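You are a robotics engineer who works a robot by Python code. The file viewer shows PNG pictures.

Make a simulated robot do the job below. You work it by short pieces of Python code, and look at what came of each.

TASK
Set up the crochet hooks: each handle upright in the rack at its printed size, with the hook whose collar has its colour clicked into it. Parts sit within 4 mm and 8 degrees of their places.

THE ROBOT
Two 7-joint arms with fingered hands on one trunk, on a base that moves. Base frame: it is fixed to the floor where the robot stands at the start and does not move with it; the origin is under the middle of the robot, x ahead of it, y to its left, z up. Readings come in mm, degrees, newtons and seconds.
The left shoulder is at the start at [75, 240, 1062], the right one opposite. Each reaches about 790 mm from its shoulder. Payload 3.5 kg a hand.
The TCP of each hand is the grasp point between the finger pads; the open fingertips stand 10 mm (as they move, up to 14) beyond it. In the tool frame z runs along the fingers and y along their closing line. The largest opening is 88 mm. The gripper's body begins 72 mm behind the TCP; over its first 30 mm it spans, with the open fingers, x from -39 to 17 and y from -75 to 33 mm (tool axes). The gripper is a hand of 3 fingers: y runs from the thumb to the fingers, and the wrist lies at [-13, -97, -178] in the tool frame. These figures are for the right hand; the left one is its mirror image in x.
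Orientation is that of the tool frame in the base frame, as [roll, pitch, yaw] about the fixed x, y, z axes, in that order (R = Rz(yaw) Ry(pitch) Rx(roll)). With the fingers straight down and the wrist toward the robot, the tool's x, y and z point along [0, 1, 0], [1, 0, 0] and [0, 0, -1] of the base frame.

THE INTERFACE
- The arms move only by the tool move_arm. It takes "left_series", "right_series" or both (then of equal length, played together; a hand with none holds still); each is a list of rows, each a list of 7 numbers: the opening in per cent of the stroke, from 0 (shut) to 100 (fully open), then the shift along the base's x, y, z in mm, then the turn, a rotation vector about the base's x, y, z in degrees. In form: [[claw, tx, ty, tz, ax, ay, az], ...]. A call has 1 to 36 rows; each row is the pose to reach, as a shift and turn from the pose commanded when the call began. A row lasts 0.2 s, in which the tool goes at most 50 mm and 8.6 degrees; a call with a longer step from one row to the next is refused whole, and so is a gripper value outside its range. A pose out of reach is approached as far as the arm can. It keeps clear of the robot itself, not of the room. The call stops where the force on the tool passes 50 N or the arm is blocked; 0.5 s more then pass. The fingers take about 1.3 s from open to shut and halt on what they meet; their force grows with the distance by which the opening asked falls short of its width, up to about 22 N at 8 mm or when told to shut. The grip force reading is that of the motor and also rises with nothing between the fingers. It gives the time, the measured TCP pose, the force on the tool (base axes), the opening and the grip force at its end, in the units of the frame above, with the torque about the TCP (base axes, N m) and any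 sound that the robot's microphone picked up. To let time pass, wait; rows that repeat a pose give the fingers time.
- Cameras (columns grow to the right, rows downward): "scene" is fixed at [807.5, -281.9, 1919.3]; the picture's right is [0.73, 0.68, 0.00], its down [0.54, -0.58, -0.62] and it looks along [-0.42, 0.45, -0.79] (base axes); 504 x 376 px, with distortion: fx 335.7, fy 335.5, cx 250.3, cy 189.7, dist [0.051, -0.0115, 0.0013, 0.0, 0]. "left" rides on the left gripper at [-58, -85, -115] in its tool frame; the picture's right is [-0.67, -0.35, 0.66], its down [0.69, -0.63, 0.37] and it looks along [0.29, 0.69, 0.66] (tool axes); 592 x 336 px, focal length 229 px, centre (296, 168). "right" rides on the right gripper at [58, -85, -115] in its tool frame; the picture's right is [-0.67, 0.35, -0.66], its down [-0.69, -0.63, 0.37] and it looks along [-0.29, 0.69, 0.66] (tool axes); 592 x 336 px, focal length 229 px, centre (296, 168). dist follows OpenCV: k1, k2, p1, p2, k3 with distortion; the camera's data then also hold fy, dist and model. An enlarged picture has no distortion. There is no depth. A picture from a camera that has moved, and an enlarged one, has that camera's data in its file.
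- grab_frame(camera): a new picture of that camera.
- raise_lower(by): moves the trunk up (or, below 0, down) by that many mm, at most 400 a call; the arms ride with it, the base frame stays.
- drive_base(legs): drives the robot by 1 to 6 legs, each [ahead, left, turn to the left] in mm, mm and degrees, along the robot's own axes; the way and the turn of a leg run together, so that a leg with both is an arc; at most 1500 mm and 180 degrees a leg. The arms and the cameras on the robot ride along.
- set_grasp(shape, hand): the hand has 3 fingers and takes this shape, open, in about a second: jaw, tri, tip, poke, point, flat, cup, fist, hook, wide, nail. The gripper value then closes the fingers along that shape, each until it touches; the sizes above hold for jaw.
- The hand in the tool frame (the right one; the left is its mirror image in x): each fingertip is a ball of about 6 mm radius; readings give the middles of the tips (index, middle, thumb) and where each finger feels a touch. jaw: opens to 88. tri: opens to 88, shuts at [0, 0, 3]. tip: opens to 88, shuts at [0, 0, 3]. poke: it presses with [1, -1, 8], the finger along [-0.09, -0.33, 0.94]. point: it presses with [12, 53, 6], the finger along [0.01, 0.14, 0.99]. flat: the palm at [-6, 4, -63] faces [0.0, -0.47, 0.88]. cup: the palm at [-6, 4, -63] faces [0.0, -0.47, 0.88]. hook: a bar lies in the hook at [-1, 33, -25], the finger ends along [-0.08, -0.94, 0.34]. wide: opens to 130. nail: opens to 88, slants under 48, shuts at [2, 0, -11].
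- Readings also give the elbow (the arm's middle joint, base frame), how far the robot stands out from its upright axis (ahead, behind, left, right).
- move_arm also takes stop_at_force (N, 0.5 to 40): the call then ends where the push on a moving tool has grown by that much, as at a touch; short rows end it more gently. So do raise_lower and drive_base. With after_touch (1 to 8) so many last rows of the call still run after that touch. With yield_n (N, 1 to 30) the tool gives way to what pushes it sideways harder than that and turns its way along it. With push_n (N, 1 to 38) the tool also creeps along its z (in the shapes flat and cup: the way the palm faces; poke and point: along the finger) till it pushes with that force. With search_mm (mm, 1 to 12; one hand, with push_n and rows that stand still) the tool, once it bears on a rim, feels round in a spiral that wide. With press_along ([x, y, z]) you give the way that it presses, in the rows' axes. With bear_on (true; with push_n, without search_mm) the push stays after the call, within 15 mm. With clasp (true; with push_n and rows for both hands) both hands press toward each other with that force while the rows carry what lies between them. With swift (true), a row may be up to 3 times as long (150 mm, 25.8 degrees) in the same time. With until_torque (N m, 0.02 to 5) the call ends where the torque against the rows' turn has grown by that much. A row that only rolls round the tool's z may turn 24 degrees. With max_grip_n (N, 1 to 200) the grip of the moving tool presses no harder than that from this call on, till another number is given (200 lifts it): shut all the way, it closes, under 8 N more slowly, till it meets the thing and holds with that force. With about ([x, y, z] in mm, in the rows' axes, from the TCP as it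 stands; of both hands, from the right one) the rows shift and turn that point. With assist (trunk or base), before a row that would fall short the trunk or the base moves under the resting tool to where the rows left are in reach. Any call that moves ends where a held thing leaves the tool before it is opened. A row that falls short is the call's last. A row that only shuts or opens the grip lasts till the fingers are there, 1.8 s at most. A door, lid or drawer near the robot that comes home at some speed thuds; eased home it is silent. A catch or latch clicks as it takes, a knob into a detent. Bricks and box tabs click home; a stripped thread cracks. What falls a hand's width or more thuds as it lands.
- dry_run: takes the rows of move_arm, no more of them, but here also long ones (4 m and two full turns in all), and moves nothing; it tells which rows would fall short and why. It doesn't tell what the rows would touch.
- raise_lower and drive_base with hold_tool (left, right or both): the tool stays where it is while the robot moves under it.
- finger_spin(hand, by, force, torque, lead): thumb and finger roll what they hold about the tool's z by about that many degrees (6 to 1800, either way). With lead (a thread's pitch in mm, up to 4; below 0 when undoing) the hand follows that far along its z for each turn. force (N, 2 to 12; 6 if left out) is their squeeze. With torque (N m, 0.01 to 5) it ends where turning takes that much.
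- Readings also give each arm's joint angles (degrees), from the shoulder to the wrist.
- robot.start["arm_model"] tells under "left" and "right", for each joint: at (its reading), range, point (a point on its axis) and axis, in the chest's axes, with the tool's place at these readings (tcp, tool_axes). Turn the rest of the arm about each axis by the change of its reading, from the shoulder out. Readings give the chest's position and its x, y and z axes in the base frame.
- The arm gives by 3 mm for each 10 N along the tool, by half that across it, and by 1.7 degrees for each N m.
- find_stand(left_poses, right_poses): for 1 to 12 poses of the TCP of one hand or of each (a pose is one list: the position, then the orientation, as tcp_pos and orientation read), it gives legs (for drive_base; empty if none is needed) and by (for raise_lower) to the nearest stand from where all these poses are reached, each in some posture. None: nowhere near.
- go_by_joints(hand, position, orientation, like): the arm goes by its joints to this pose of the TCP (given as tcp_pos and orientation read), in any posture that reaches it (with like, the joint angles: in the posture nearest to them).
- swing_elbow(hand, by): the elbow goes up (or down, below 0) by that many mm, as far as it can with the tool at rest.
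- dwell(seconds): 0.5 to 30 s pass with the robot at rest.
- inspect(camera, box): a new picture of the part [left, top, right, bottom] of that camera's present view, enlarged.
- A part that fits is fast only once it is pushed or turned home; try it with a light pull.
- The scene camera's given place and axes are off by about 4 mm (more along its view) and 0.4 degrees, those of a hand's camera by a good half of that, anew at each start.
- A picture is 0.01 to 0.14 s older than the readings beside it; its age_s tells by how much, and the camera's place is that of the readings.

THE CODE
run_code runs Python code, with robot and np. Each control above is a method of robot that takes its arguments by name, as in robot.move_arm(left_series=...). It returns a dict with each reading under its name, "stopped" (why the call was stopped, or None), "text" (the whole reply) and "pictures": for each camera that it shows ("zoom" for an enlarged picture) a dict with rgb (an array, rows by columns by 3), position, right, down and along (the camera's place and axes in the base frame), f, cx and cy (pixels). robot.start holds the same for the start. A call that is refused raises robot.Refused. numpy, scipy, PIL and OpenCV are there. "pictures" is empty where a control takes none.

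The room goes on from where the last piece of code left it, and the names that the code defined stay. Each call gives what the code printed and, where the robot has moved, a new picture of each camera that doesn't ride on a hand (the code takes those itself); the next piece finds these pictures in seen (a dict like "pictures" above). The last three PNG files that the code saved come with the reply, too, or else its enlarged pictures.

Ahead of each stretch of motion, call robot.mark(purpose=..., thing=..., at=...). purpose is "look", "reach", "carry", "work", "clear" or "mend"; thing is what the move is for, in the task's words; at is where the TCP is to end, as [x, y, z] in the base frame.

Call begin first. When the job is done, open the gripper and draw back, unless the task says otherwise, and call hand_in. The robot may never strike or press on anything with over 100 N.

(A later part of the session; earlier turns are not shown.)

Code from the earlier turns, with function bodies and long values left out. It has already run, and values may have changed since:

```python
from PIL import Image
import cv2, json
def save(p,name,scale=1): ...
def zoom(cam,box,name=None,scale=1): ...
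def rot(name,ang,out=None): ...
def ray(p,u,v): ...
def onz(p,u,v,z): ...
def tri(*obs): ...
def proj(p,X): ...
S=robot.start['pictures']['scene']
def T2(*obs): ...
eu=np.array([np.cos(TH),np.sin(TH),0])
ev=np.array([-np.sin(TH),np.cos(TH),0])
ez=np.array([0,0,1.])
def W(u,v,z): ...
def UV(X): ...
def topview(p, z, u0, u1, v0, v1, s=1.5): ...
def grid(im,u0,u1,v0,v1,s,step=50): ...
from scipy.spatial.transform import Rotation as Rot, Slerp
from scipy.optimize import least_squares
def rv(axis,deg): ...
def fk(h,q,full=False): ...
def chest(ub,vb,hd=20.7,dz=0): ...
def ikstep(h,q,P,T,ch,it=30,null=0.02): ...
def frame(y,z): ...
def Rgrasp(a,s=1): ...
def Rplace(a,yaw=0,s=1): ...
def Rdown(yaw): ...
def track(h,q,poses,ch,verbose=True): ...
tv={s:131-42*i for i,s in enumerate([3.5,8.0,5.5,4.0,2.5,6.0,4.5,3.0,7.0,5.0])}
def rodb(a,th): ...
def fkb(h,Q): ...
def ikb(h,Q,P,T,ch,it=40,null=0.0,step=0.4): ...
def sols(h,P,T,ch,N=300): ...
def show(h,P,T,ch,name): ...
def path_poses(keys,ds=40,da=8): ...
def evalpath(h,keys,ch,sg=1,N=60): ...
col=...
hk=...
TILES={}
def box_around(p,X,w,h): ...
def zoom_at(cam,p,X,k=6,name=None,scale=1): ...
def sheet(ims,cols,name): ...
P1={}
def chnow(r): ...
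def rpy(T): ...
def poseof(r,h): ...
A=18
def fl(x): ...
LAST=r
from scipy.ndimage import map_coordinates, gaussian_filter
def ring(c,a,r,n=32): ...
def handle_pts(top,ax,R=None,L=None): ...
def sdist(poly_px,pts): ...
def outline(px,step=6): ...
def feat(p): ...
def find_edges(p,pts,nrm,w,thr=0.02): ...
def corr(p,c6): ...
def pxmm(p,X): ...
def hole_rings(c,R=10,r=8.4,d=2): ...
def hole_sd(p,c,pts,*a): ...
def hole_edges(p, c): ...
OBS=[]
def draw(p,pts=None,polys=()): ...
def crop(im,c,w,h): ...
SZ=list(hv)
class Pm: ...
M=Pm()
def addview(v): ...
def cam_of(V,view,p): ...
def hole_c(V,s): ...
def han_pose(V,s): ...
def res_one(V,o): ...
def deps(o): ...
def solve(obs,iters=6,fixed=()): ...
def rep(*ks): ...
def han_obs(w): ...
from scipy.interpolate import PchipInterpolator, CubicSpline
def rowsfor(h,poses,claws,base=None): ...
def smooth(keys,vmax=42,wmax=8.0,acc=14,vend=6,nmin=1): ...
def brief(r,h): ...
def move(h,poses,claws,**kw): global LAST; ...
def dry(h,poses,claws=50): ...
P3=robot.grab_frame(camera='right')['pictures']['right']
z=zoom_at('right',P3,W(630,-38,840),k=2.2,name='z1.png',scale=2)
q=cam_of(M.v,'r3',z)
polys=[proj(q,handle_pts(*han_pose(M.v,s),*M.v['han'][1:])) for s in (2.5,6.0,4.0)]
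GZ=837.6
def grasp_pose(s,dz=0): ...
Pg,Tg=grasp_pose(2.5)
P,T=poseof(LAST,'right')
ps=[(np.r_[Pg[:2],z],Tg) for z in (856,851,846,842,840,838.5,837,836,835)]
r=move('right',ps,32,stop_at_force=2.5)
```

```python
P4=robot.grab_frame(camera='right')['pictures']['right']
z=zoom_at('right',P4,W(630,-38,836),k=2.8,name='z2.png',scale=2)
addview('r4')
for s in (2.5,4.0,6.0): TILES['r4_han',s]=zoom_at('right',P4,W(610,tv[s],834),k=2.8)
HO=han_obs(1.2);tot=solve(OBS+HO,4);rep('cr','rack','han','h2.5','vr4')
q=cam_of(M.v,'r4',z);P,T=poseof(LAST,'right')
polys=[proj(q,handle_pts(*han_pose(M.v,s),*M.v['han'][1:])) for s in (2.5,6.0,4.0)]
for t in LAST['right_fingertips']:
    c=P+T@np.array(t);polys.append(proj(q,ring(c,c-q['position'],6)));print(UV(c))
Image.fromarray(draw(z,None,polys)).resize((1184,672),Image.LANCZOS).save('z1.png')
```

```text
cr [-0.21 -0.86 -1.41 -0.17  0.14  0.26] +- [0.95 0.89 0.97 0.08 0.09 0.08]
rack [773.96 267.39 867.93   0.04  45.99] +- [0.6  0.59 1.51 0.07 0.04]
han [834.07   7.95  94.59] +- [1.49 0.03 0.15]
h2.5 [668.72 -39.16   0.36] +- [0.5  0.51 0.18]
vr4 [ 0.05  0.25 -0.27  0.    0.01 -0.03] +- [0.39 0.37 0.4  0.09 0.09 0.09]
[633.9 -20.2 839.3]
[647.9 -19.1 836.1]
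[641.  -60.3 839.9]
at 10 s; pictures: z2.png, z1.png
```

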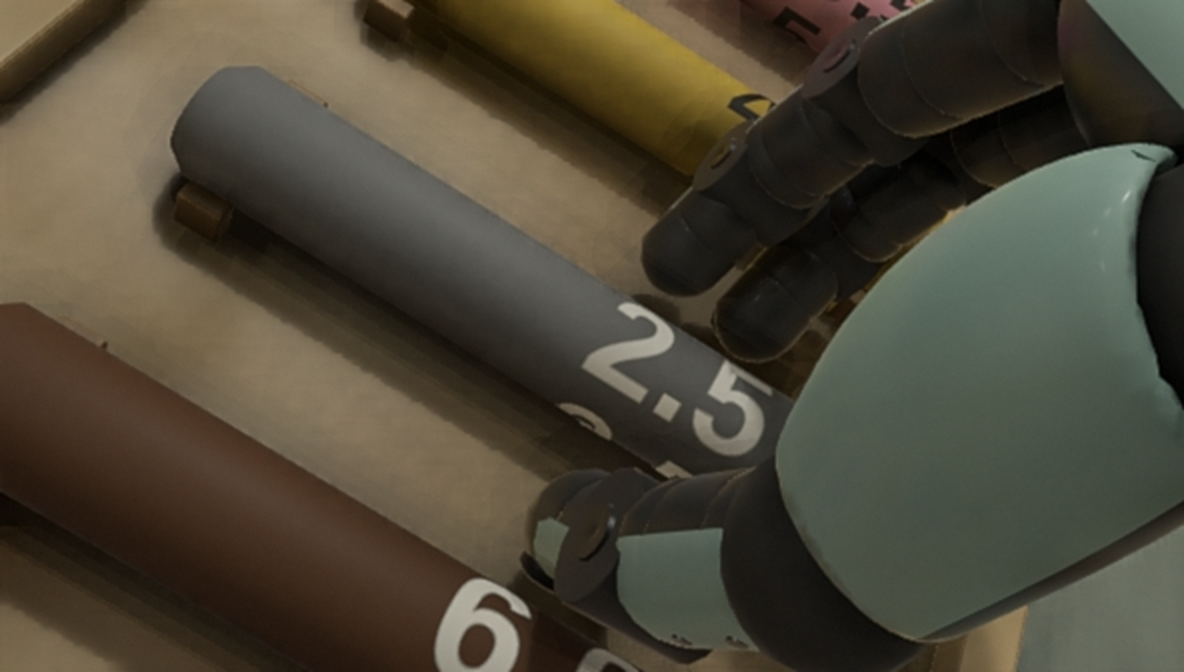

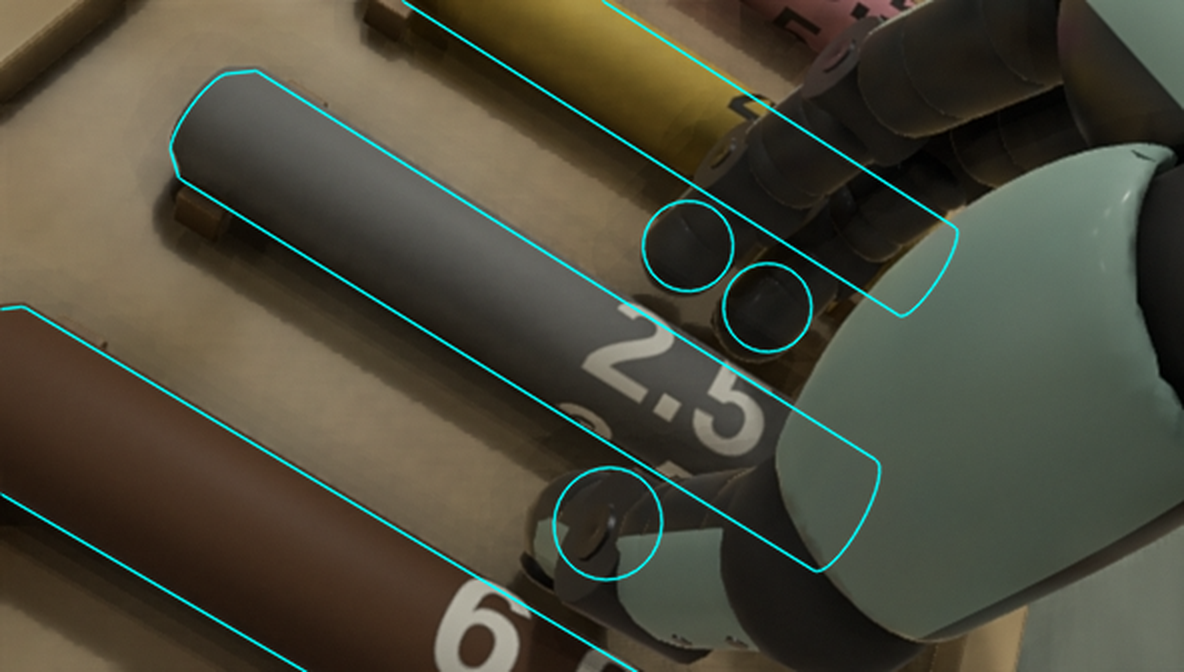

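```python
GZ=838.2
def grasp_pose(s,dz=0):
    t,ax=han_pose(M.v,s);T=rv(ez,0.55)@rv(eu,5)@Rgrasp(A)
    c=t-ax*29+eu*0.8-ev*0.2;c[2]=GZ+dz
    return c,T
Pg,Tg=grasp_pose(2.5)
ps=smooth([poseof(LAST,'right'),(Pg,Tg)],nmin=2)
r=move('right',ps+[(Pg,Tg)]*2,[32]*len(ps)+[0,0])
print(r['text'])
P5=robot.grab_frame(camera='right')['pictures']['right']
z=zoom_at('right',P5,W(630,-38,836),k=2.8,name='z2.png',scale=2)
```

```text
t 12.3 stop None uvz [640.2 -40.4 839.6] F [-0.2  1.6  5.4] w 15.2 g 22.5 q [ 72.  55. -58. 105. -87.  74. 127.] elb [ 544. -393.  997.]
   > left_mean force: [0.28, 0.16, 0.02]
   > right_mean force: [-1.27, 2.23, 5.15]
   > right_touch: [[4.5, 9.2, 3.4], [-11.4, 9.7, 6.3], [-0.4, -7.0, 3.4]]
   > right joints allow a turn about the tool's z of: [30.0, -320.0]
t: 12.3
left_tcp_pos: [394.8, 581.9, 1065.8]
left_orientation: [-179.9, 0.2, 110.2]
left_force: [-0.1, -0.3, -0.7]
left_mean force: [0.28, 0.16, 0.02]
left_wrist_torque: [-0.02, -0.03, 0.01]
left_grip_width: 88.0
left_grasp_force: 0.0
left_shape: jaw
left_fingertips: [[-5.1, 48.3, 2.5], [8.5, 50.4, 3.0], [0.1, -49.9, 1.5]]
left_joint angles: [-20.3, 90.4, 74.7, 129.0, 132.2, -109.4, 71.8]
left_elbow: [66.1, 630.5, 1094.3]
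right_tcp_pos: [613.2, 188.5, 839.6]
right_orientation: [174.5, -18.2, -157.3]
right_force: [-0.7, 1.4, 5.4]
right_mean force: [-1.27, 2.23, 5.15]
right_wrist_torque: [0.1, -0.03, 0.02]
right_grip_width: 15.2
right_grasp_force: 22.5
right_shape: jaw
right_fingertips: [[5.0, 13.3, 2.6], [-8.7, 12.9, 2.4], [0.1, -11.0, 2.0]]
right_touch: [[4.5, 9.2, 3.4], [-11.4, 9.7, 6.3], [-0.4, -7.0, 3.4]]
right_joint angles: [72.3, 55.4, -58.3, 104.8, -86.8, 74.2, 127.2]
right_elbow: [647.6, -175.0, 997.2]
right joints allow a turn about the tool's z of: [30.0, -320.0]
trunk travel left (down, up): [-150.0, 305.0]
robot x, y, heading: [190.1, 94.0, 20.4]
stands out: [549.0, 248.0, 610.0, 480.0]
chest position: [229.1, 113.8, 1066.2]
chest axes: [[0.909, 0.3371, -0.245], [-0.3479, 0.9375, -0.0011], [0.2293, 0.0862, 0.9695]]
at 12 s; pictures: scene, z2.png
```

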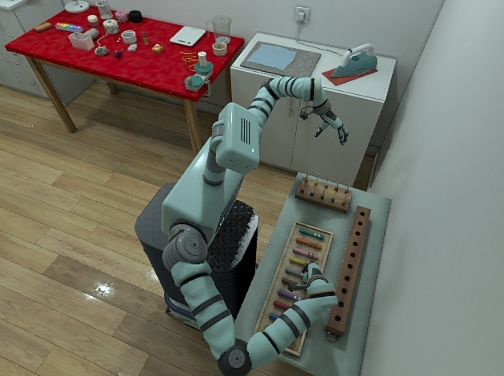

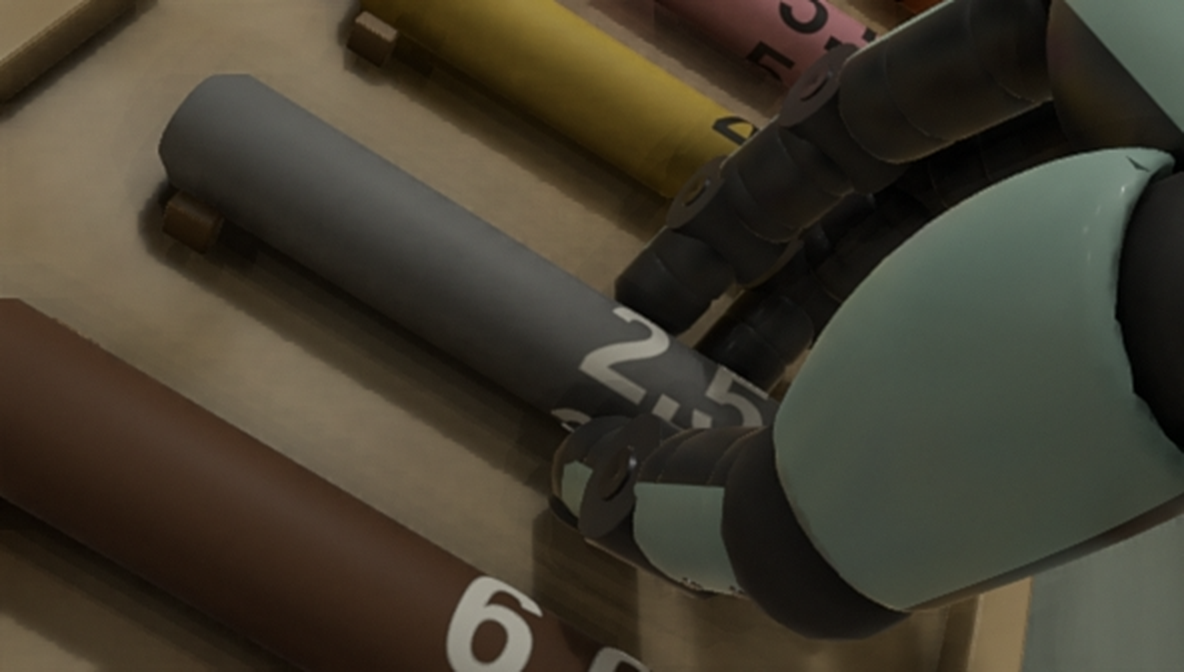

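```python
def chain(pts,rs,n=4):
    o=[]
    for a,b,ra,rb in zip(pts[:-1],pts[1:],rs[:-1],rs[1:]):
        for t in np.linspace(0,1,n): o.append([*(np.array(a)*(1-t)+np.array(b)*t),ra*(1-t)+rb*t])
    return o
def hand_spheres(h,op=28):
    y=op/2+6
    S_={'index':chain([(5,y,3),(6,y+10,-12),(7,y+16,-28),(6,16,-62)],[6.5,8,8.5,10]),
        'middle':chain([(-9,y,3),(-11,y+10,-12),(-13,y+16,-28),(-14,16,-62)],[6.5,8,8.5,10]),
        'thumb':chain([(0,-y,2),(0,-y-10,-12),(0,-y-18,-38),(0,-40,-80)],[6.5,8,10,15]),
        'palm':chain([(-6,8,-78),(-10,-45,-115)],[20,30]),
        'wrist':chain([(-13,-64,-134),(-13,-97,-178)],[40,48]),'cam':[[58,-85,-115,24]]}
    out={k:np.array(v) for k,v in S_.items()}
    if h=='left':
        for v in out.values(): v[:,0]*=-1
    return out
STATE={'tray':set(SZ),'rack':set(),'block':set(col.values()),'hooked':set()}
def dbox(X,lo,hi): return np.linalg.norm(np.maximum(np.maximum(np.array(lo)-X,X-np.array(hi)),0),axis=1)
def dseg(X,a,b,r):
    a=np.array(a,float);b=np.array(b,float);t=np.clip((X-a)@(b-a)/((b-a)@(b-a)),0,1);return np.linalg.norm(X-a-t[:,None]*(b-a),axis=1)-r
def envd(X,skip=()):
    D={'table':dbox(X,[480,-310,700],[880,420,826]),'wall':875-X[:,0],'rack':dbox(X,[747,-185,800],[801,305,868]),'block':dbox(X,[508,280,800],[722,390,840]),
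       'rimfar':dbox(X,[690,-285,800],[700,166,835]),'rimnear':dbox(X,[545,-285,800],[557,166,835]),'rimL':dbox(X,[545,156,800],[700,166,835]),'rimR':dbox(X,[545,-285,800],[700,-273,835])}
    for s in STATE['tray']: v=M.v[f'h{s}'][1]; D[f'tray{s}']=dseg(X,[578,v,834],[666,v,834],8)
    for s in STATE['rack']: c=UV(hole_c(M.v,s)); D[f'rack{s}']=dseg(X,c,c+[0,0,57],8.5)
    for s in STATE['hooked']: c=UV(hole_c(M.v,s)); D[f'hook{s}']=np.minimum(dseg(X,c+[0,0,60],c+[0,0,130],s/2+1),dseg(X,c+[0,0,60],c+[0,0,70],8))
    for k in STATE['block']: D[k]=np.minimum(dseg(X,[*hk[k],840],[*hk[k],908],4),dseg(X,[*hk[k],840],[*hk[k],848],7))
    return {k:v for k,v in D.items() if k not in skip}
def clearance(h,poses,held=None,skip=(),op=28,n=5):
    S_=hand_spheres(h,op)
    if held is not None: S_['held']=np.array(held)
    best={}
    for i,(P,T) in enumerate(poses):
        for nm,s in S_.items():
            X=P+s[:,:3]@T.T;X=np.c_[X@eu,X@ev,X[:,2]]
            for k,d in envd(X,skip).items():
                m=(d-s[:,3]).min()
                if m<best.get((nm,k),(1e9,))[0]: best[nm,k]=(m,i)
    return [(a,b,round(m),i) for (a,b),(m,i) in sorted(best.items(),key=lambda x:x[1][0])[:n]]
# nominal handle in the hand: top point and axis in tool axes
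P,T=poseof(LAST,'right');t,ax=han_pose(M.v,2.5)
HELD0=(T.T@(t-P),T.T@ax);print(HELD0)
def align(a,b):
    c=np.cross(a,b);n=np.linalg.norm(c)
    return np.eye(3) if n<1e-9 else Rot.from_rotvec(c/n*np.arctan2(n,a@b)).as_matrix()
YAW=30
def place_pose(s,held,gap):
    top,ax=held;T=Rplace(A,YAW);T=align(T@ax,ez)@T
    return hole_c(M.v,s)+ez*gap-T@(top-ax*95),T
def carry_keys(s,held,gap=14):
    P,T=poseof(LAST,'right');Pp,Tp=place_pose(s,held,gap)
    sl=Slerp([0,1],Rot.from_matrix([T,Tp]))
    P1_=P+ez*22
    P2_=P+(Pp-P)*0.3;P2_[2]=925
    P3_=P+(Pp-P)*0.8-eu*12;P3_[2]=Pp[2]+10
    return [(P,T),(P1_,T),(P2_,sl(0.33).as_matrix()),(P3_,sl(0.88).as_matrix()),(Pp,Tp)]
def held_spheres(held): return chain([held[0]-held[1]*4,held[0]-held[1]*88],[8,8],10)
ps=smooth(carry_keys(2.5,HELD0));print(len(ps))
print(clearance('right',ps[2:],held_spheres(HELD0),skip=('tray2.5',)))
print(dry('right',ps,0))
Pp,Tp=place_pose(2.5,HELD0,-36);print(UV(Pp),clearance('right',[(Pp,Tp)]))
print(dry('right',ps+[(Pp,Tp)],0))
```

```text
(array([-28.8,   0.6,  -3.6]), array([-0.9,  0. , -0.3]))
15
[('held', 'rack', 13, 12), ('held', 'tray4.0', 37, 0), ('held', 'tray5.5', 41, 2), ('index', 'orange', 43, 12), ('held', 'tray8.0', 44, 4)]
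every row is in reach
right fingertips at the last pose, as now bent (base frame): [[617.0, 528.0, 941.0], [620.0, 531.0, 955.0], [636.0, 513.0, 946.0]]
[769.4 264.1 898.4] [('index', 'rack', 18, 0), ('cam', 'rimfar', 20, 0), ('cam', 'rack', 23, 0), ('thumb', 'rack', 23, 0), ('index', 'orange', 23, 0)]
every row is in reach
right fingertips at the last pose, as now bent (base frame): [[617.0, 528.0, 891.0], [620.0, 531.0, 905.0], [636.0, 513.0, 896.0]]
at 12 s; pictures: scene
```

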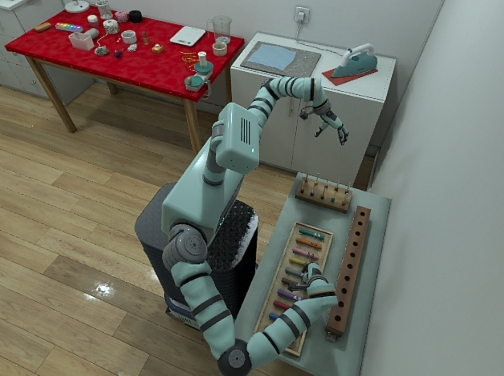

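```python
def simtrack(h,poses,q=None,null=0.0):
    ch=chnow(LAST);Q=np.array([q if q is not None else LAST[h+'_joint angles']]);out=[]
    for P,T in poses:
        Q,err,el,mg=ikb(h,Q,P,T,ch,it=6,null=null);out.append((Q[0].round(0),UV(el[0]).round(0),round(err[0],1)))
    return out
for o in simtrack('right',ps+[(Pp,Tp)])[::3]: print(*o)
```

```text
[ 74.  55. -58. 104. -86.  76. 128.] [ 548. -390. 1003.] 0.0
[ 82.  52. -56. 107. -93.  70. 131.] [ 571. -363. 1029.] 0.0
[  87.   44.  -58.  109. -109.   59.  134.] [ 591. -324. 1036.] 0.0
[  89.   37.  -62.  108. -129.   48.  137.] [ 603. -285. 1031.] 0.0
[  89.   23.  -65.   93. -146.   35.  133.] [ 608. -212. 1005.] 0.0
[  84.   14.  -68.   80. -150.   22.  130.] [ 595. -178.  968.] 0.0
at 12 s; pictures: none, as the robot has not moved
```

```python
robot.mark(purpose='carry',thing='handle 2.5',at=fl(Pp))
r=move('right',ps,0)
STATE['tray'].discard(2.5)
print(r['right_fingertips'],r.get('right_touch'))
P6=robot.grab_frame(camera='right')['pictures']['right'];save(P6,'right.png',2)
P,T=poseof(LAST,'right')
zr=zoom_at('right',P6,P-ez*32,k=2.0,name='z1.png',scale=2)
zl=zoom_at('left',P1['left'],P-ez*25,k=4,name='z2.png',scale=2)
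```

```text
t 15.8 stop None uvz [770.5 266.3 947. ] F [-0.1  0.   0.3] w 11.3 g 15.7 q [  89.   17.  -66.   84. -148.   28.  130.] elb [ 608. -182.  997.]
   > right_touch: [[6.5, 7.0, 4.5], [-9.6, 8.0, 3.1], [-0.1, -6.3, 2.3]]
   > right joints allow a turn about the tool's z of: [40.0, -70.0]
[[6.2, 10.0, 2.1], [-10.3, 12.2, 2.9], [0.1, -10.3, 1.7]] [[6.5, 7.0, 4.5], [-9.6, 8.0, 3.1], [-0.1, -6.3, 2.3]]
at 16 s; pictures: scene, right.png, z1.png, z2.png
```

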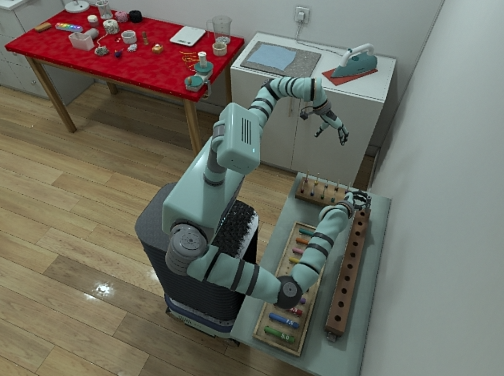

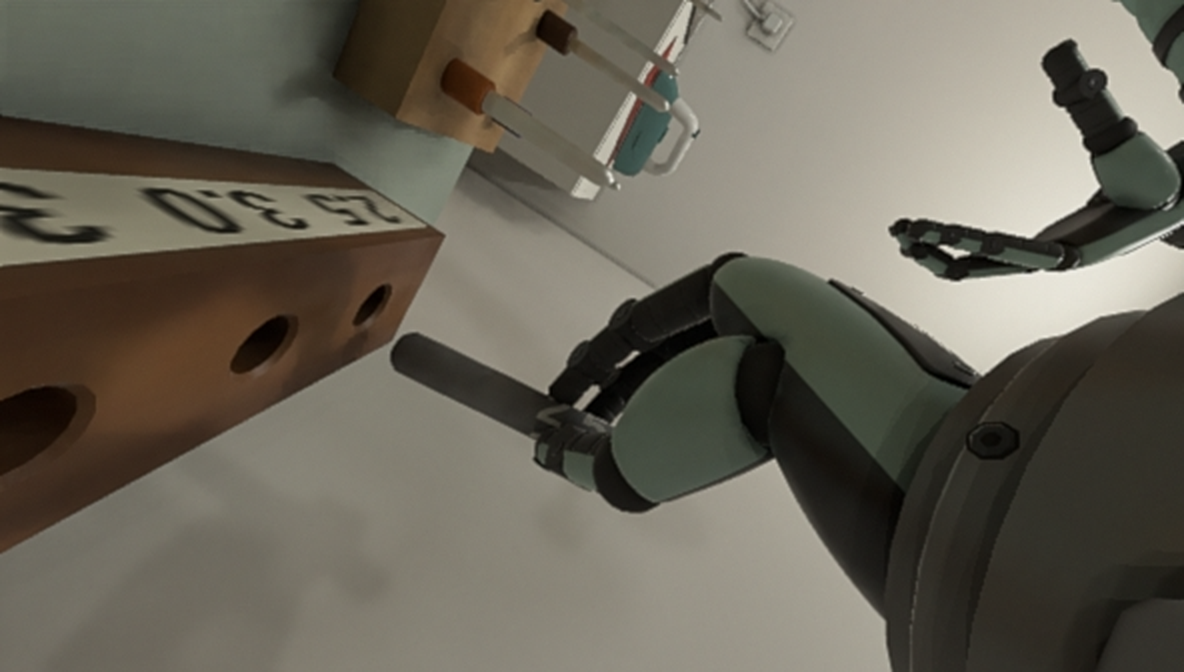

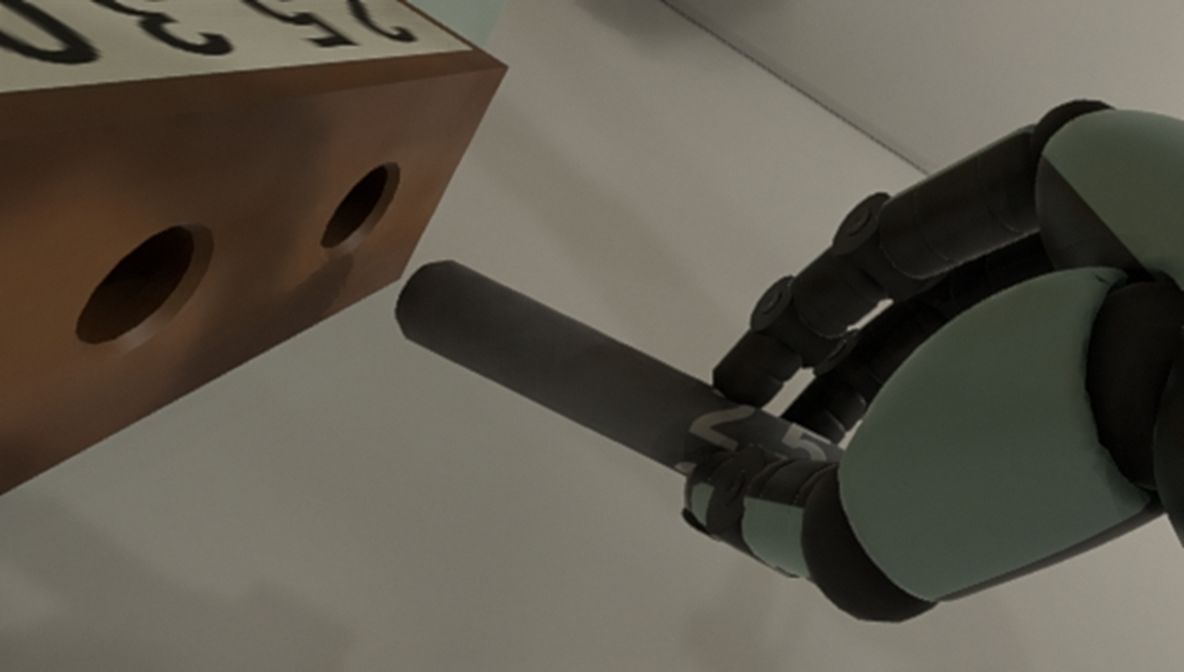

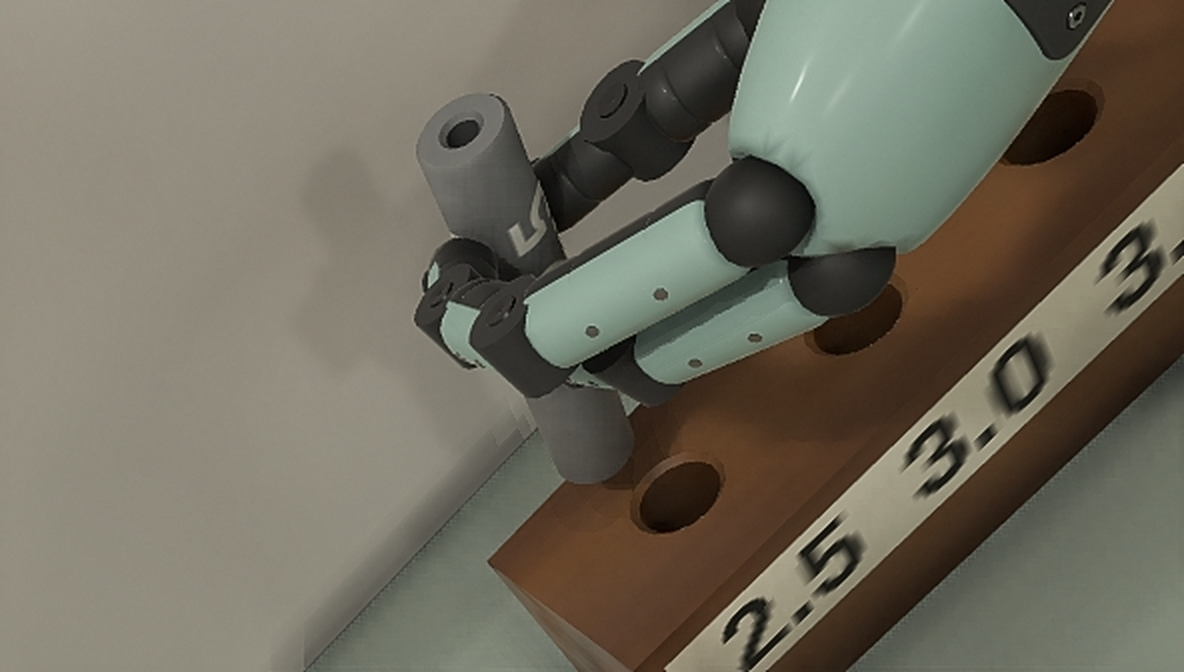

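```python
def fit_handle(views,bot,ax,ws=(7,4,2,1,0.7),prior=None,show=None):
    """views: list of (picture, corrected cam, (lo,hi) ranges along the handle from its bottom). returns bottom point, axis"""
    bot=bot.copy();ax=ax.copy()
    for w in ws:
        E=[]
        for p,q,rngs in views:
            pts3=handle_pts(bot+ax*95,ax);kk=pxmm(q,bot+ax*45)
            pts,nr=outline(proj(q,pts3),max(3,kk*1.5))
            e=find_edges(p,pts,nr,max(3,kk*w),0.012)
            tt=np.linspace(-10,105,116);ap=proj(q,bot+tt[:,None]*ax);t=tt[np.linalg.norm(e[:,None]-ap[None],axis=2).argmin(1)] if len(e) else np.zeros(0)
            m=np.zeros(len(e),bool)
            for lo,hi in rngs: m|=(t>=lo)&(t<=hi)
            E.append((e[m],kk))
        b1=np.cross(ax,eu+0.3*ev);b1/=np.linalg.norm(b1);b2=np.cross(ax,b1)
        def un(x):
            a=ax+(x[3]*b1+x[4]*b2)/60;return bot+x[:3],a/np.linalg.norm(a)
        def f(x):
            b,a=un(x);r=[sdist(proj(q,handle_pts(b+a*95,a)),e)/kk for (p,q,_),(e,kk) in zip(views,E) if len(e)]
            r.append(x*0.02)
            if prior is not None:
                g,sg=prior;d=g-b;r.append((d-a*(d@a))*0.3/sg*2)
            return np.concatenate(r)
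        sol=least_squares(f,np.zeros(5),loss='cauchy',f_scale=max(0.25,w/5),diff_step=None,x_scale=1.0);bot,ax=un(sol.x)
    r=f(sol.x);print('  fit: n',[len(e) for e,_ in E],'med',np.median(abs(r)).round(2))
    if show: sheet([draw(p,e,[proj(q,handle_pts(bot+ax*95,ax))]+([proj(q,x) for x in hole_rings(hole_c(M.v,show),*HOLE)])) for (p,q,_),(e,kk) in zip(views,E)],2,'fit.png')
    return bot,ax
HOLE=(10,8.5,1.5)
P,T=poseof(LAST,'right')
ax0=T@HELD0[1];bot0=P+T@HELD0[0]-ax0*95
qr=corr(zr,M.v['cr']);ql=corr(zl,M.v['cl']+M.v['vl1'])
print('nominal',UV(bot0),UV(ax0)*57.3)
b,a=fit_handle([(zr,qr,[(-10,52)])],bot0,ax0,prior=(P+T@np.array([0,0.4,3.2]),1.0));print('right only',UV(b),UV(a)*57.3)
b,a=fit_handle([(zr,qr,[(-10,52)]),(zl,ql,[(-10,15),(78,105)])],b,a,ws=(4,2,1,0.7),show=2.5);print('both',UV(b),UV(a)*57.3,'hole',UV(hole_c(M.v,2.5)))
print('in tool',T.T@(b+a*95-P),T.T@a*100,T.T@(b+a*66-P))
Image.open('fit.png').resize((1776,504),Image.LANCZOS).save('fit.png')
```

```text
nominal [775.2 269.6 880.5] [-0.1  0.1 57.3]
  fit: n [74] med 0.08
right only [789.5 283.2 881.4] [-12.7 -12.8  54.4]
  fit: n [77, 39] med 0.11
both [787.6 279.7 882.2] [-10.9  -8.8  55.6] hole [774.  267.4 867.9]
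in tool [-25.4  -0.6 -10. ] [-84.5  -3.8 -53.3] [-0.9  0.5  5.5]
at 16 s; pictures: fit.png
```

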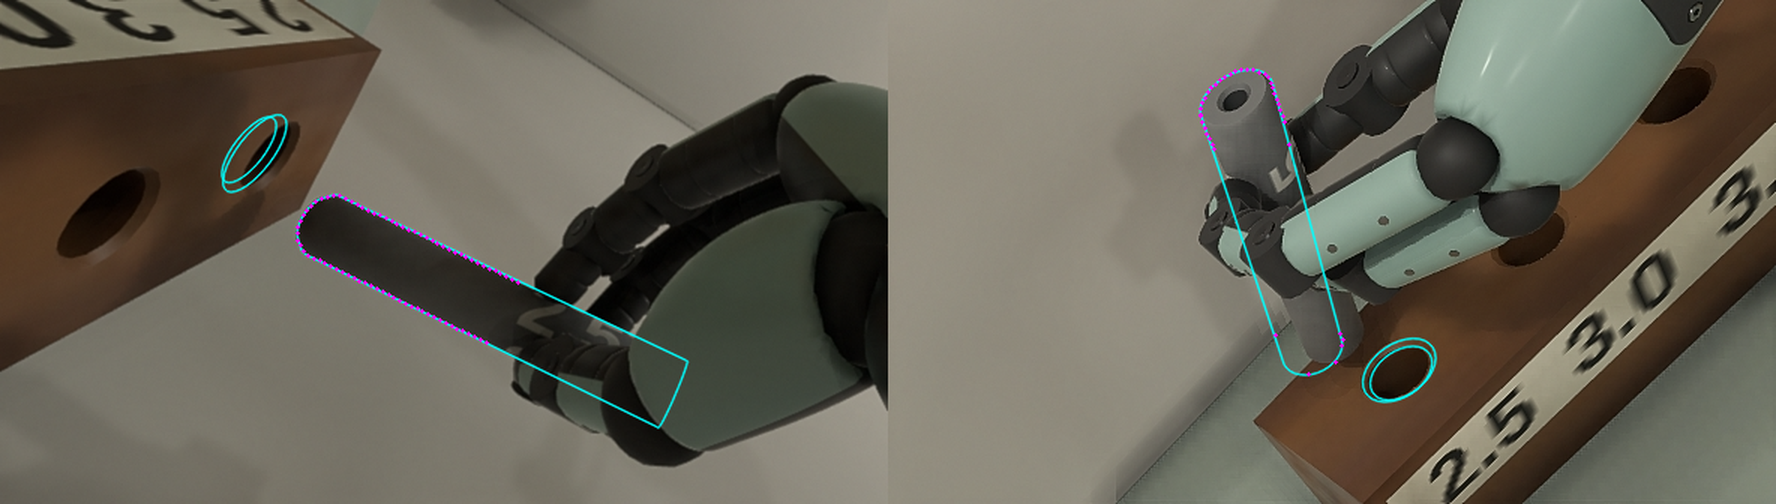

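```python
addview('r6')
for s in (2.5,3.0,3.5): TILES['r6_hole',s]=zoom_at('right',P6,hole_c(M.v,s),k=6 if s<3.5 else 4)
ims=[]
for k,s in [('r6_hole',2.5),('r6_hole',3.0),('r6_hole',3.5),('l1_hole',2.5),('l1_hole',3.0),('r1_hole',2.5),('r1_hole',3.0),('r1_hole',3.5),('l_hole',2.5),('l_hole',3.5),('s_hole',2.5),('r2_hole',5.5)]:
    q=cam_of(M.v,k.split('_')[0],TILES[k,s]);c=UV(hole_c(M.v,s))
    im=topview(q,c[2],c[0]-18,c[0]+18,c[1]-18,c[1]+18,8); im=np.clip(im*1.8,0,255).astype(np.uint8)
    cv2.circle(im,(144,144),80,(0,255,255),1);cv2.putText(im,f'{k} {s}',(5,15),0,.5,(255,255,0),1);ims.append(im)
sheet(ims,4,'h.png')
```

```text
at 16 s; pictures: h.png
```

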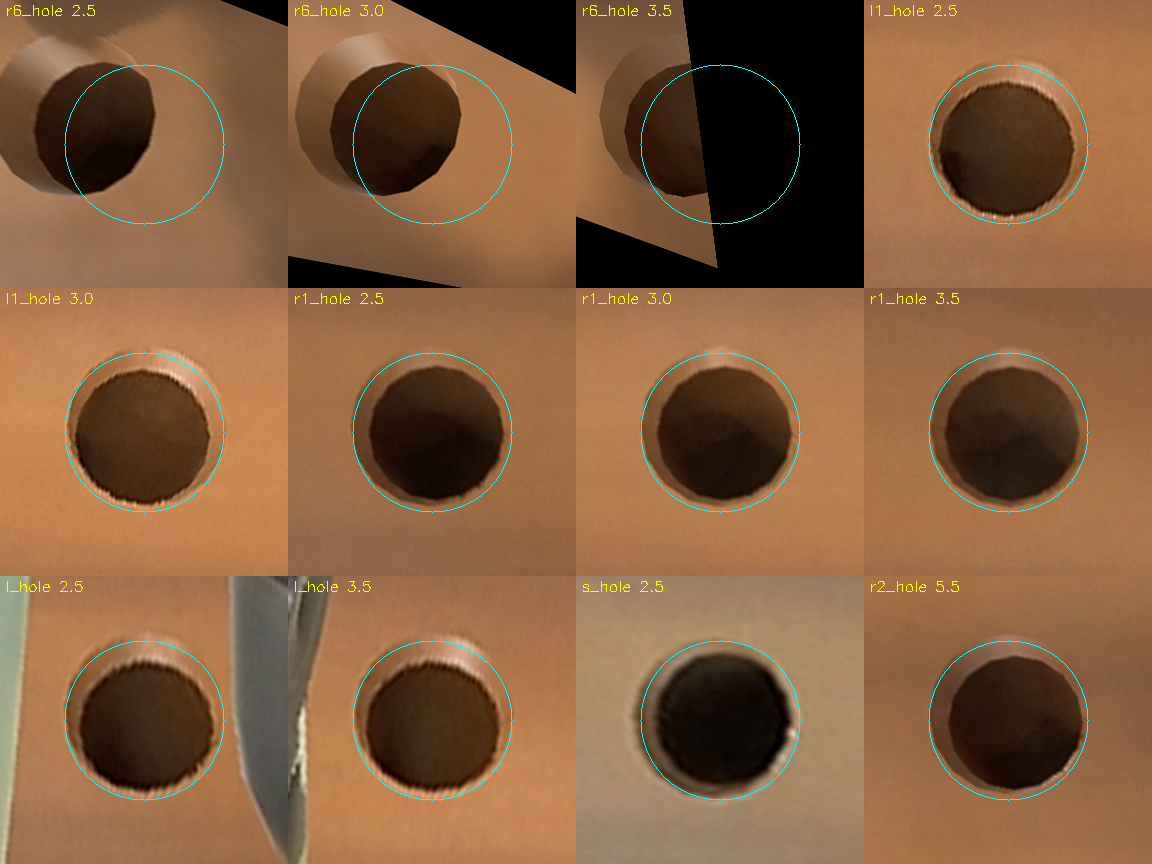

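```python
for s,sh in ((2.5,[3,9]),(3.0,[3,7])):
    p=TILES['r6_hole',s];c=hole_c(M.v,s)+eu*sh[0]+ev*sh[1]
    q=cam_of(M.v,'r6',p); im=gaussian_filter(p['rgb'].astype(float).sum(2),1.0)
    m=np.zeros(im.shape,np.uint8); cv2.fillPoly(m,[proj(q,ring(c,ez,15)).round().astype(np.int32)],1)
    vals=im[m>0]; lo,hi=np.percentile(vals,10),np.percentile(vals,65)
    n,lab,st,ce=cv2.connectedComponentsWithStats(((im<lo+(hi-lo)*0.6)&(m>0)).astype(np.uint8));j=1+st[1:,4].argmax()
    pts,nr=outline(np.argwhere(lab==j)[:,::-1].astype(float),6);e=find_edges(p,pts,nr,6,0.008)
    OBS.append(('hole','r6',s,p,e))
M.add('hole',[10.1,8.4,2.0],[0.05,0.1,0.4])
tot=solve(OBS+HO,8);print(np.median(tot),tot.max())
rep('cs','cl','cr','rack','hole','han','h2.5',*[k for k in M.v if k[0]=='v'])
HOLE=tuple(M.v['hole'])
sel=[o for o in OBS if o[2] in (2.5,3.0) and o[1]!='s']
sheet([crop(draw(o[3],o[4],[proj(cam_of(M.v,o[1],o[3]),x) for x in hole_rings(hole_c(M.v,o[2]),*HOLE)]),o[4].mean(0),260,260) for o in sel],5,'h.png')
```

```text
0.2045721681132055 1.2153286416667828
cs [  0.29   3.49 -10.29   0.37  -0.18   0.06] +- [1.17 0.99 1.25 0.04 0.05 0.08]
cl [ 1.47  1.34 -2.26  0.09 -0.05  0.18] +- [0.82 0.67 0.69 0.1  0.1  0.09]
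cr [ 0.14 -1.55 -2.45 -0.1   0.14  0.16] +- [0.55 0.42 0.46 0.07 0.08 0.07]
rack [773.35 267.76 870.53   0.16  45.99] +- [0.45 0.53 0.54 0.07 0.04]
hole [10.08  8.36  1.99] +- [0.05 0.03 0.08]
han [835.66   7.94  94.56] +- [0.54 0.03 0.15]
h2.5 [668.6  -38.84   0.46] +- [0.43 0.46 0.18]
vs [ 0.  0. -0.  0. -0.  0.] +- [0.01 0.01 0.01 0.01 0.01 0.01]
vl [ 0.01 -0.06 -0.19  0.05 -0.01 -0.  ] +- [0.45 0.45 0.46 0.08 0.08 0.08]
vr [ 0.46 -0.08 -0.54  0.05 -0.01  0.1 ] +- [0.42 0.43 0.4  0.07 0.07 0.06]
vl1 [ 0.06  0.13  0.08 -0.03 -0.    0.03] +- [0.45 0.45 0.46 0.08 0.08 0.08]
vr1 [-0.1   0.08  0.2  -0.02  0.02  0.08] +- [0.41 0.43 0.38 0.07 0.07 0.06]
vr2 [-0.04  0.17  0.38 -0.02 -0.04 -0.07] +- [0.4  0.37 0.33 0.07 0.08 0.07]
vr3 [-0.   -0.51  0.31 -0.03  0.08 -0.05] +- [0.37 0.35 0.34 0.07 0.07 0.07]
vr4 [ 0.19  0.06 -0.15  0.02  0.03 -0.02] +- [0.39 0.36 0.4  0.09 0.09 0.09]
vr6 [-0.51  0.2  -0.32 -0.02 -0.06 -0.01] +- [0.44 0.47 0.47 0.09 0.09 0.1 ]
at 16 s; pictures: h.png
```

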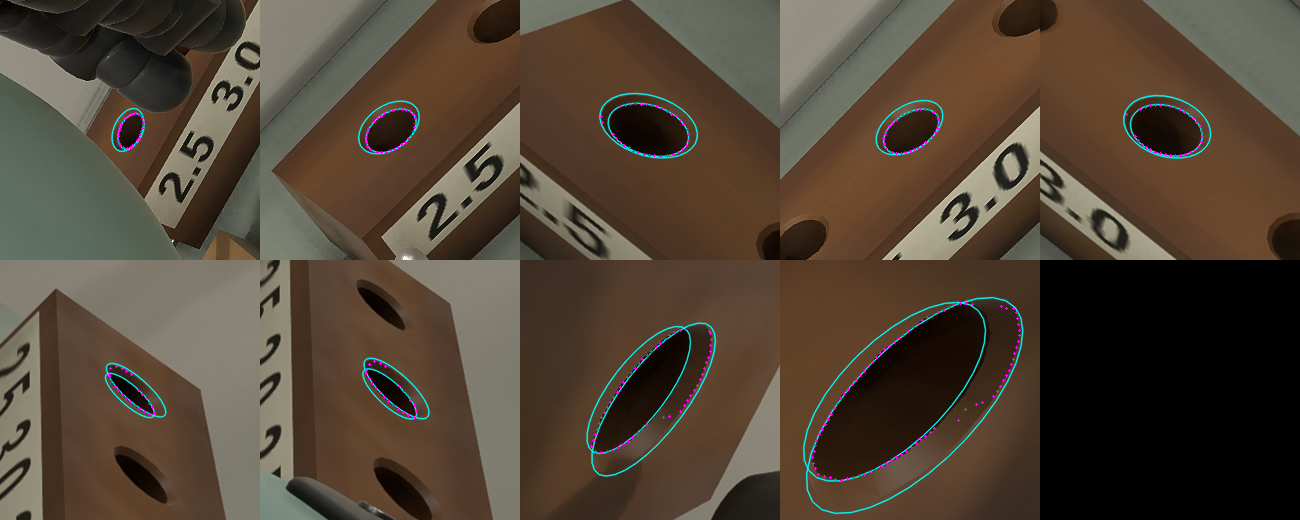

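```python
qr=cam_of(M.v,'r6',zr);ql=cam_of(M.v,'l1',zl)
b,a=fit_handle([(zr,qr,[(-10,52)])],b,a,prior=(P+T@np.array([0,0.4,3.5]),1.0));print('right only',UV(b),UV(a)*57.3)
b,a=fit_handle([(zr,qr,[(-10,52)]),(zl,ql,[(-10,15),(78,105)])],b-ev*3-eu*2,a,ws=(6,4,2,1,0.7),show=2.5);print('both',UV(b),UV(a)*57.3,'hole',UV(hole_c(M.v,2.5)))
print('in tool',T.T@(b+a*95-P),T.T@a*100,T.T@(b+a*66-P))
Image.open('fit.png').resize((1776,504),Image.LANCZOS).save('fit.png')
```

```text
fit: n [75] med 0.07
right only [788.6 281.5 880.8] [-12.  -11.2  54.9]
  fit: n [66, 28] med 0.13
both [784.6 274.3 882.9] [-11.1  -8.1  55.6] hole [773.4 267.8 870.5]
in tool [-24.7  -2.6 -14.9] [-84.7  -2.6 -53. ] [-0.1 -1.9  0.4]
at 16 s; pictures: fit.png
```

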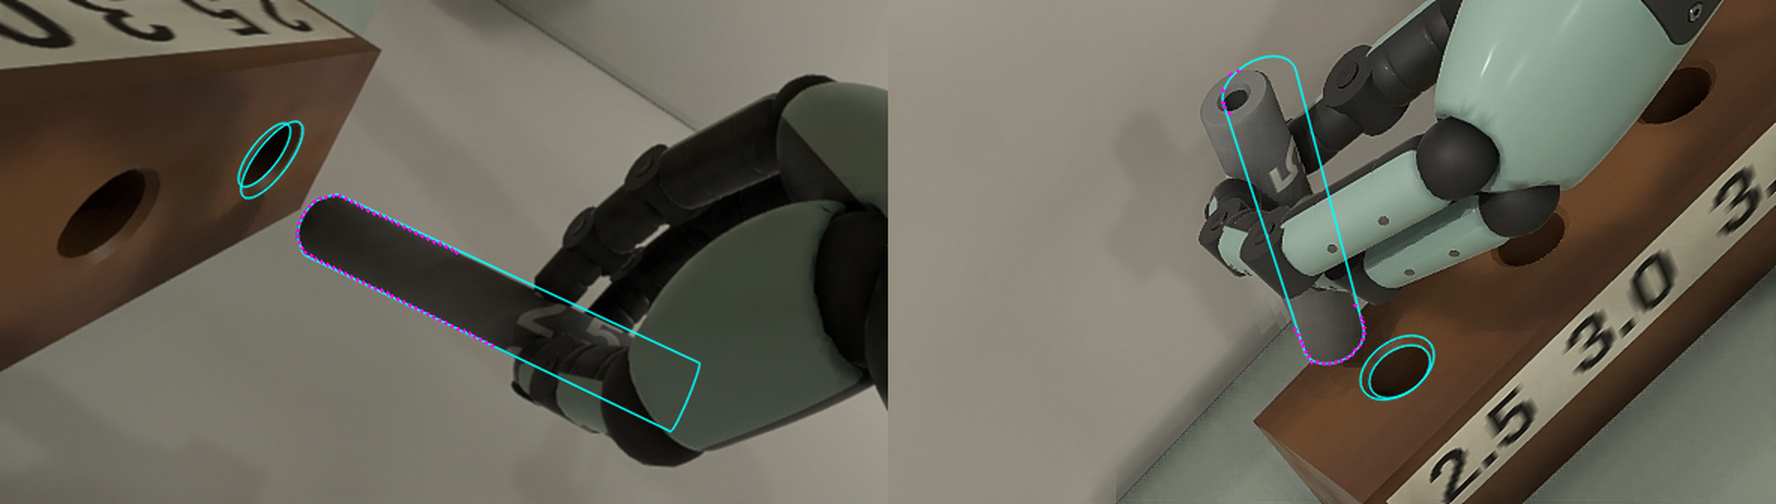

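```python
top0=P+T@np.array([-25.4,-0.6,-10.]);a=(top0-b)/np.linalg.norm(top0-b)
b,a=fit_handle([(zr,qr,[(-10,52)]),(zl,ql,[(-10,15),(78,105)])],b,a,ws=(3,2,1,0.7),show=2.5);print('both',UV(b),UV(a)*57.3,'hole',UV(hole_c(M.v,2.5)))
print('in tool',T.T@(b+a*95-P),T.T@a*100,T.T@(b+a*66-P))
Image.open('fit.png').resize((1776,504),Image.LANCZOS).save('fit.png')
```

```text
fit: n [72, 60] med 0.11
both [784.8 274.  882.6] [-9.8 -4.9 56.2] hole [773.4 267.8 870.5]
in tool [-26.7   0.5 -10.9] [-87.2   1.1 -48.9] [-1.4  0.2  3.3]
at 16 s; pictures: fit.png
```

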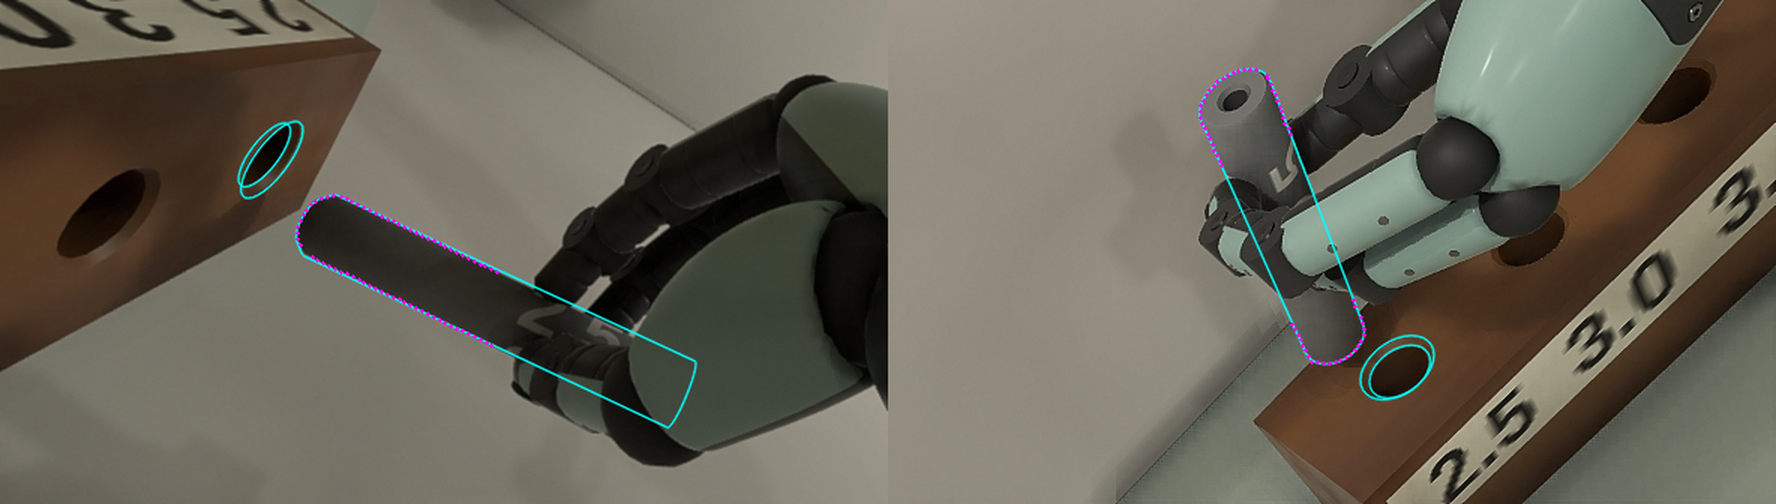

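```python
def feat(p):
    if '_g' not in p:
        im=gaussian_filter(p['rgb'].astype(float),(0.8,0.8,0)); g=im.mean(2,keepdims=True)
        p['_g']=np.concatenate([(im-g)/40,g/130],2)
    return p['_g']
b1,a1=fit_handle([(zr,qr,[(-10,52)])],b,a,ws=(2,1,0.7),prior=(P+T@np.array([-1.4,0.2,3.3]),0.5));print('right only',UV(b1),UV(a1)*57.3)
b,a=fit_handle([(zr,qr,[(-10,52)]),(zl,ql,[(-10,15),(78,105)])],b,a,ws=(1,0.7));print('both',UV(b),UV(a)*57.3)
held=(T.T@(b+a*95-P),T.T@a)
Pp,Tp=place_pose(2.5,held,5)
ps=smooth([(P,T),(Pp,Tp)],nmin=3)
print(dry('right',ps+[place_pose(2.5,held,-36)],0))
print(simtrack('right',ps+[place_pose(2.5,held,-36)])[-1])
r=move('right',ps,0)
def look_held(s,held,left=True):
    P,T=poseof(LAST,'right')
    p=robot.grab_frame(camera='right')['pictures']['right']
    a=T@held[1];b=P+T@held[0]-a*95
    zr=zoom_at('right',p,b+a*30,k=2.2);views=[(zr,corr(zr,M.v['cr']),[(-10,52)])]
    if left:
        zl=zoom_at('left',P1['left'],b+a*42,k=4);views.append((zl,cam_of(M.v,'l1',zl),[(-10,15),(78,105)]))
    b,a=fit_handle(views,b,a,ws=(4,2,1,0.7),show=s,prior=(P+T@np.array([-1.4,0.2,3.3]),1.5))
    print('  bottom-hole',UV(b-hole_c(M.v,s)),'lean',UV(a)[:2]*57.3,'in tool',T.T@(b+a*66-P),T.T@a*100)
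    return (T.T@(b+a*95-P),T.T@a)
held=look_held(2.5,held)
Image.open('fit.png').resize((1776,504),Image.LANCZOS).save('fit.png')
```

```text
fit: n [77] med 0.05
right only [787.  278.6 881.3] [-10.9  -8.8  55.6]
  fit: n [78, 59] med 0.1
both [784.8 274.  882.4] [-9.7 -5.  56.3]
every row is in reach
right fingertips at the last pose, as now bent (base frame): [[618.0, 524.0, 895.0], [622.0, 532.0, 908.0], [635.0, 513.0, 900.0]]
(array([  94.,   16.,  -73.,   77., -128.,   25.,  126.]), array([ 609., -168., 1015.]), np.float64(0.0))
 t 17.0 stop None uvz [769.  264.2 942.2] F [ 0.7 -0.2 -0.9] w 12.0 g 15.4 q [  97.   18.  -71.   80. -128.   30.  126.] elb [ 613. -173. 1043.]
   > right_touch: [[5.3, 6.7, 4.4], [-9.1, 8.2, 1.7], [0.3, -6.7, 2.7]]
   > right joints allow a turn about the tool's z of: [30.0, -70.0]
  fit: n [77, 43] med 0.14
  bottom-hole [-1.2  4.6  5.2] lean [ 0.7 -4.6] in tool [-1.8  0.4  4.5] [-85.7  -7.3 -51. ]
at 17 s; pictures: scene, fit.png
```

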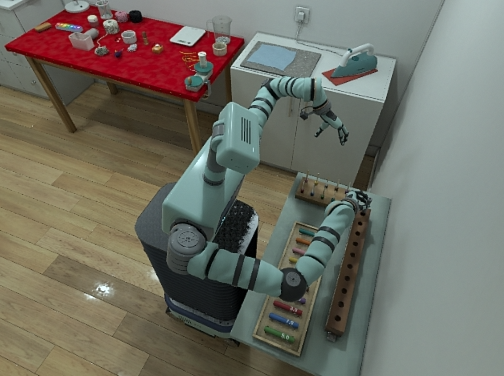

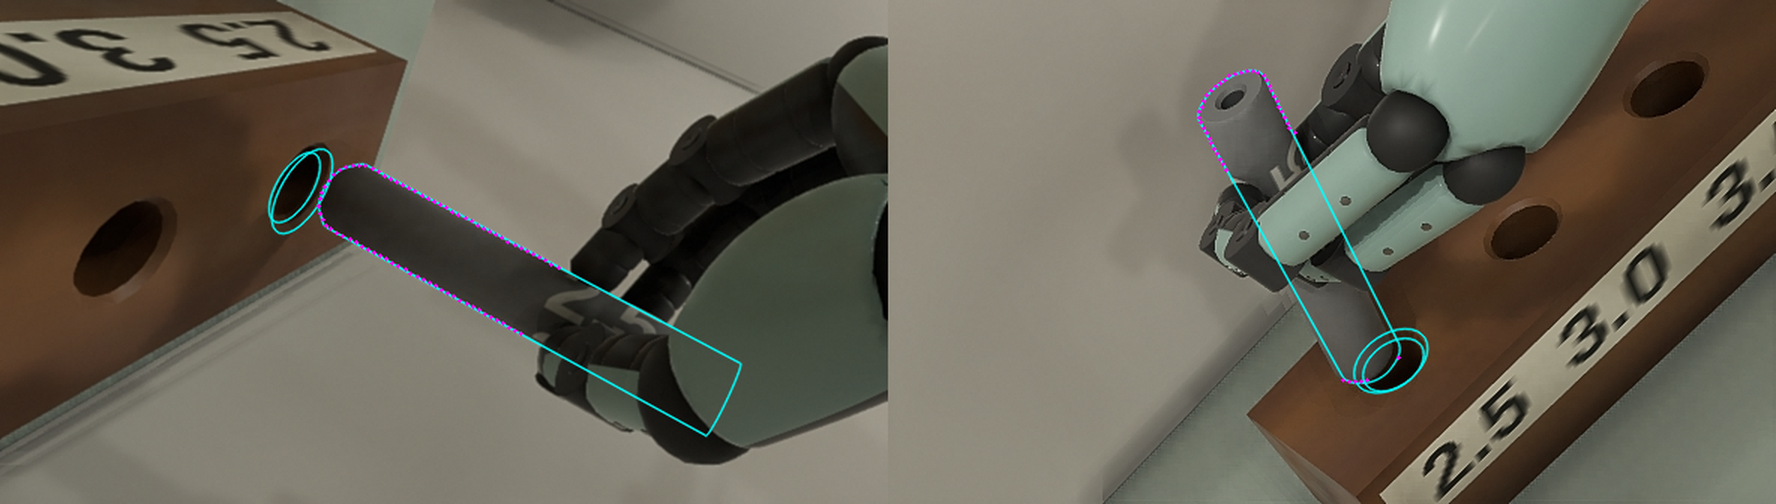

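```python
c=hole_c(M.v,2.5)
zl6=zoom_at('left',P1['left'],c+ez*12,k=8); 
im=np.clip(zl6['rgb'].astype(float)*1.8,0,255).astype(np.uint8)
q=cam_of(M.v,'l1',zl6)
Image.fromarray(im).resize((1184,672),Image.LANCZOS).save('z1.png')
Image.fromarray(draw(dict(rgb=im),None,[proj(q,handle_pts(c+ez*100,ez))])).resize((1184,672),Image.LANCZOS).save('z2.png')
zs=zoom_at('scene',S,c+ez*40,k=8,name='z3.png',scale=1.5)
```

```text
at 17 s; pictures: z1.png, z2.png, z3.png
```

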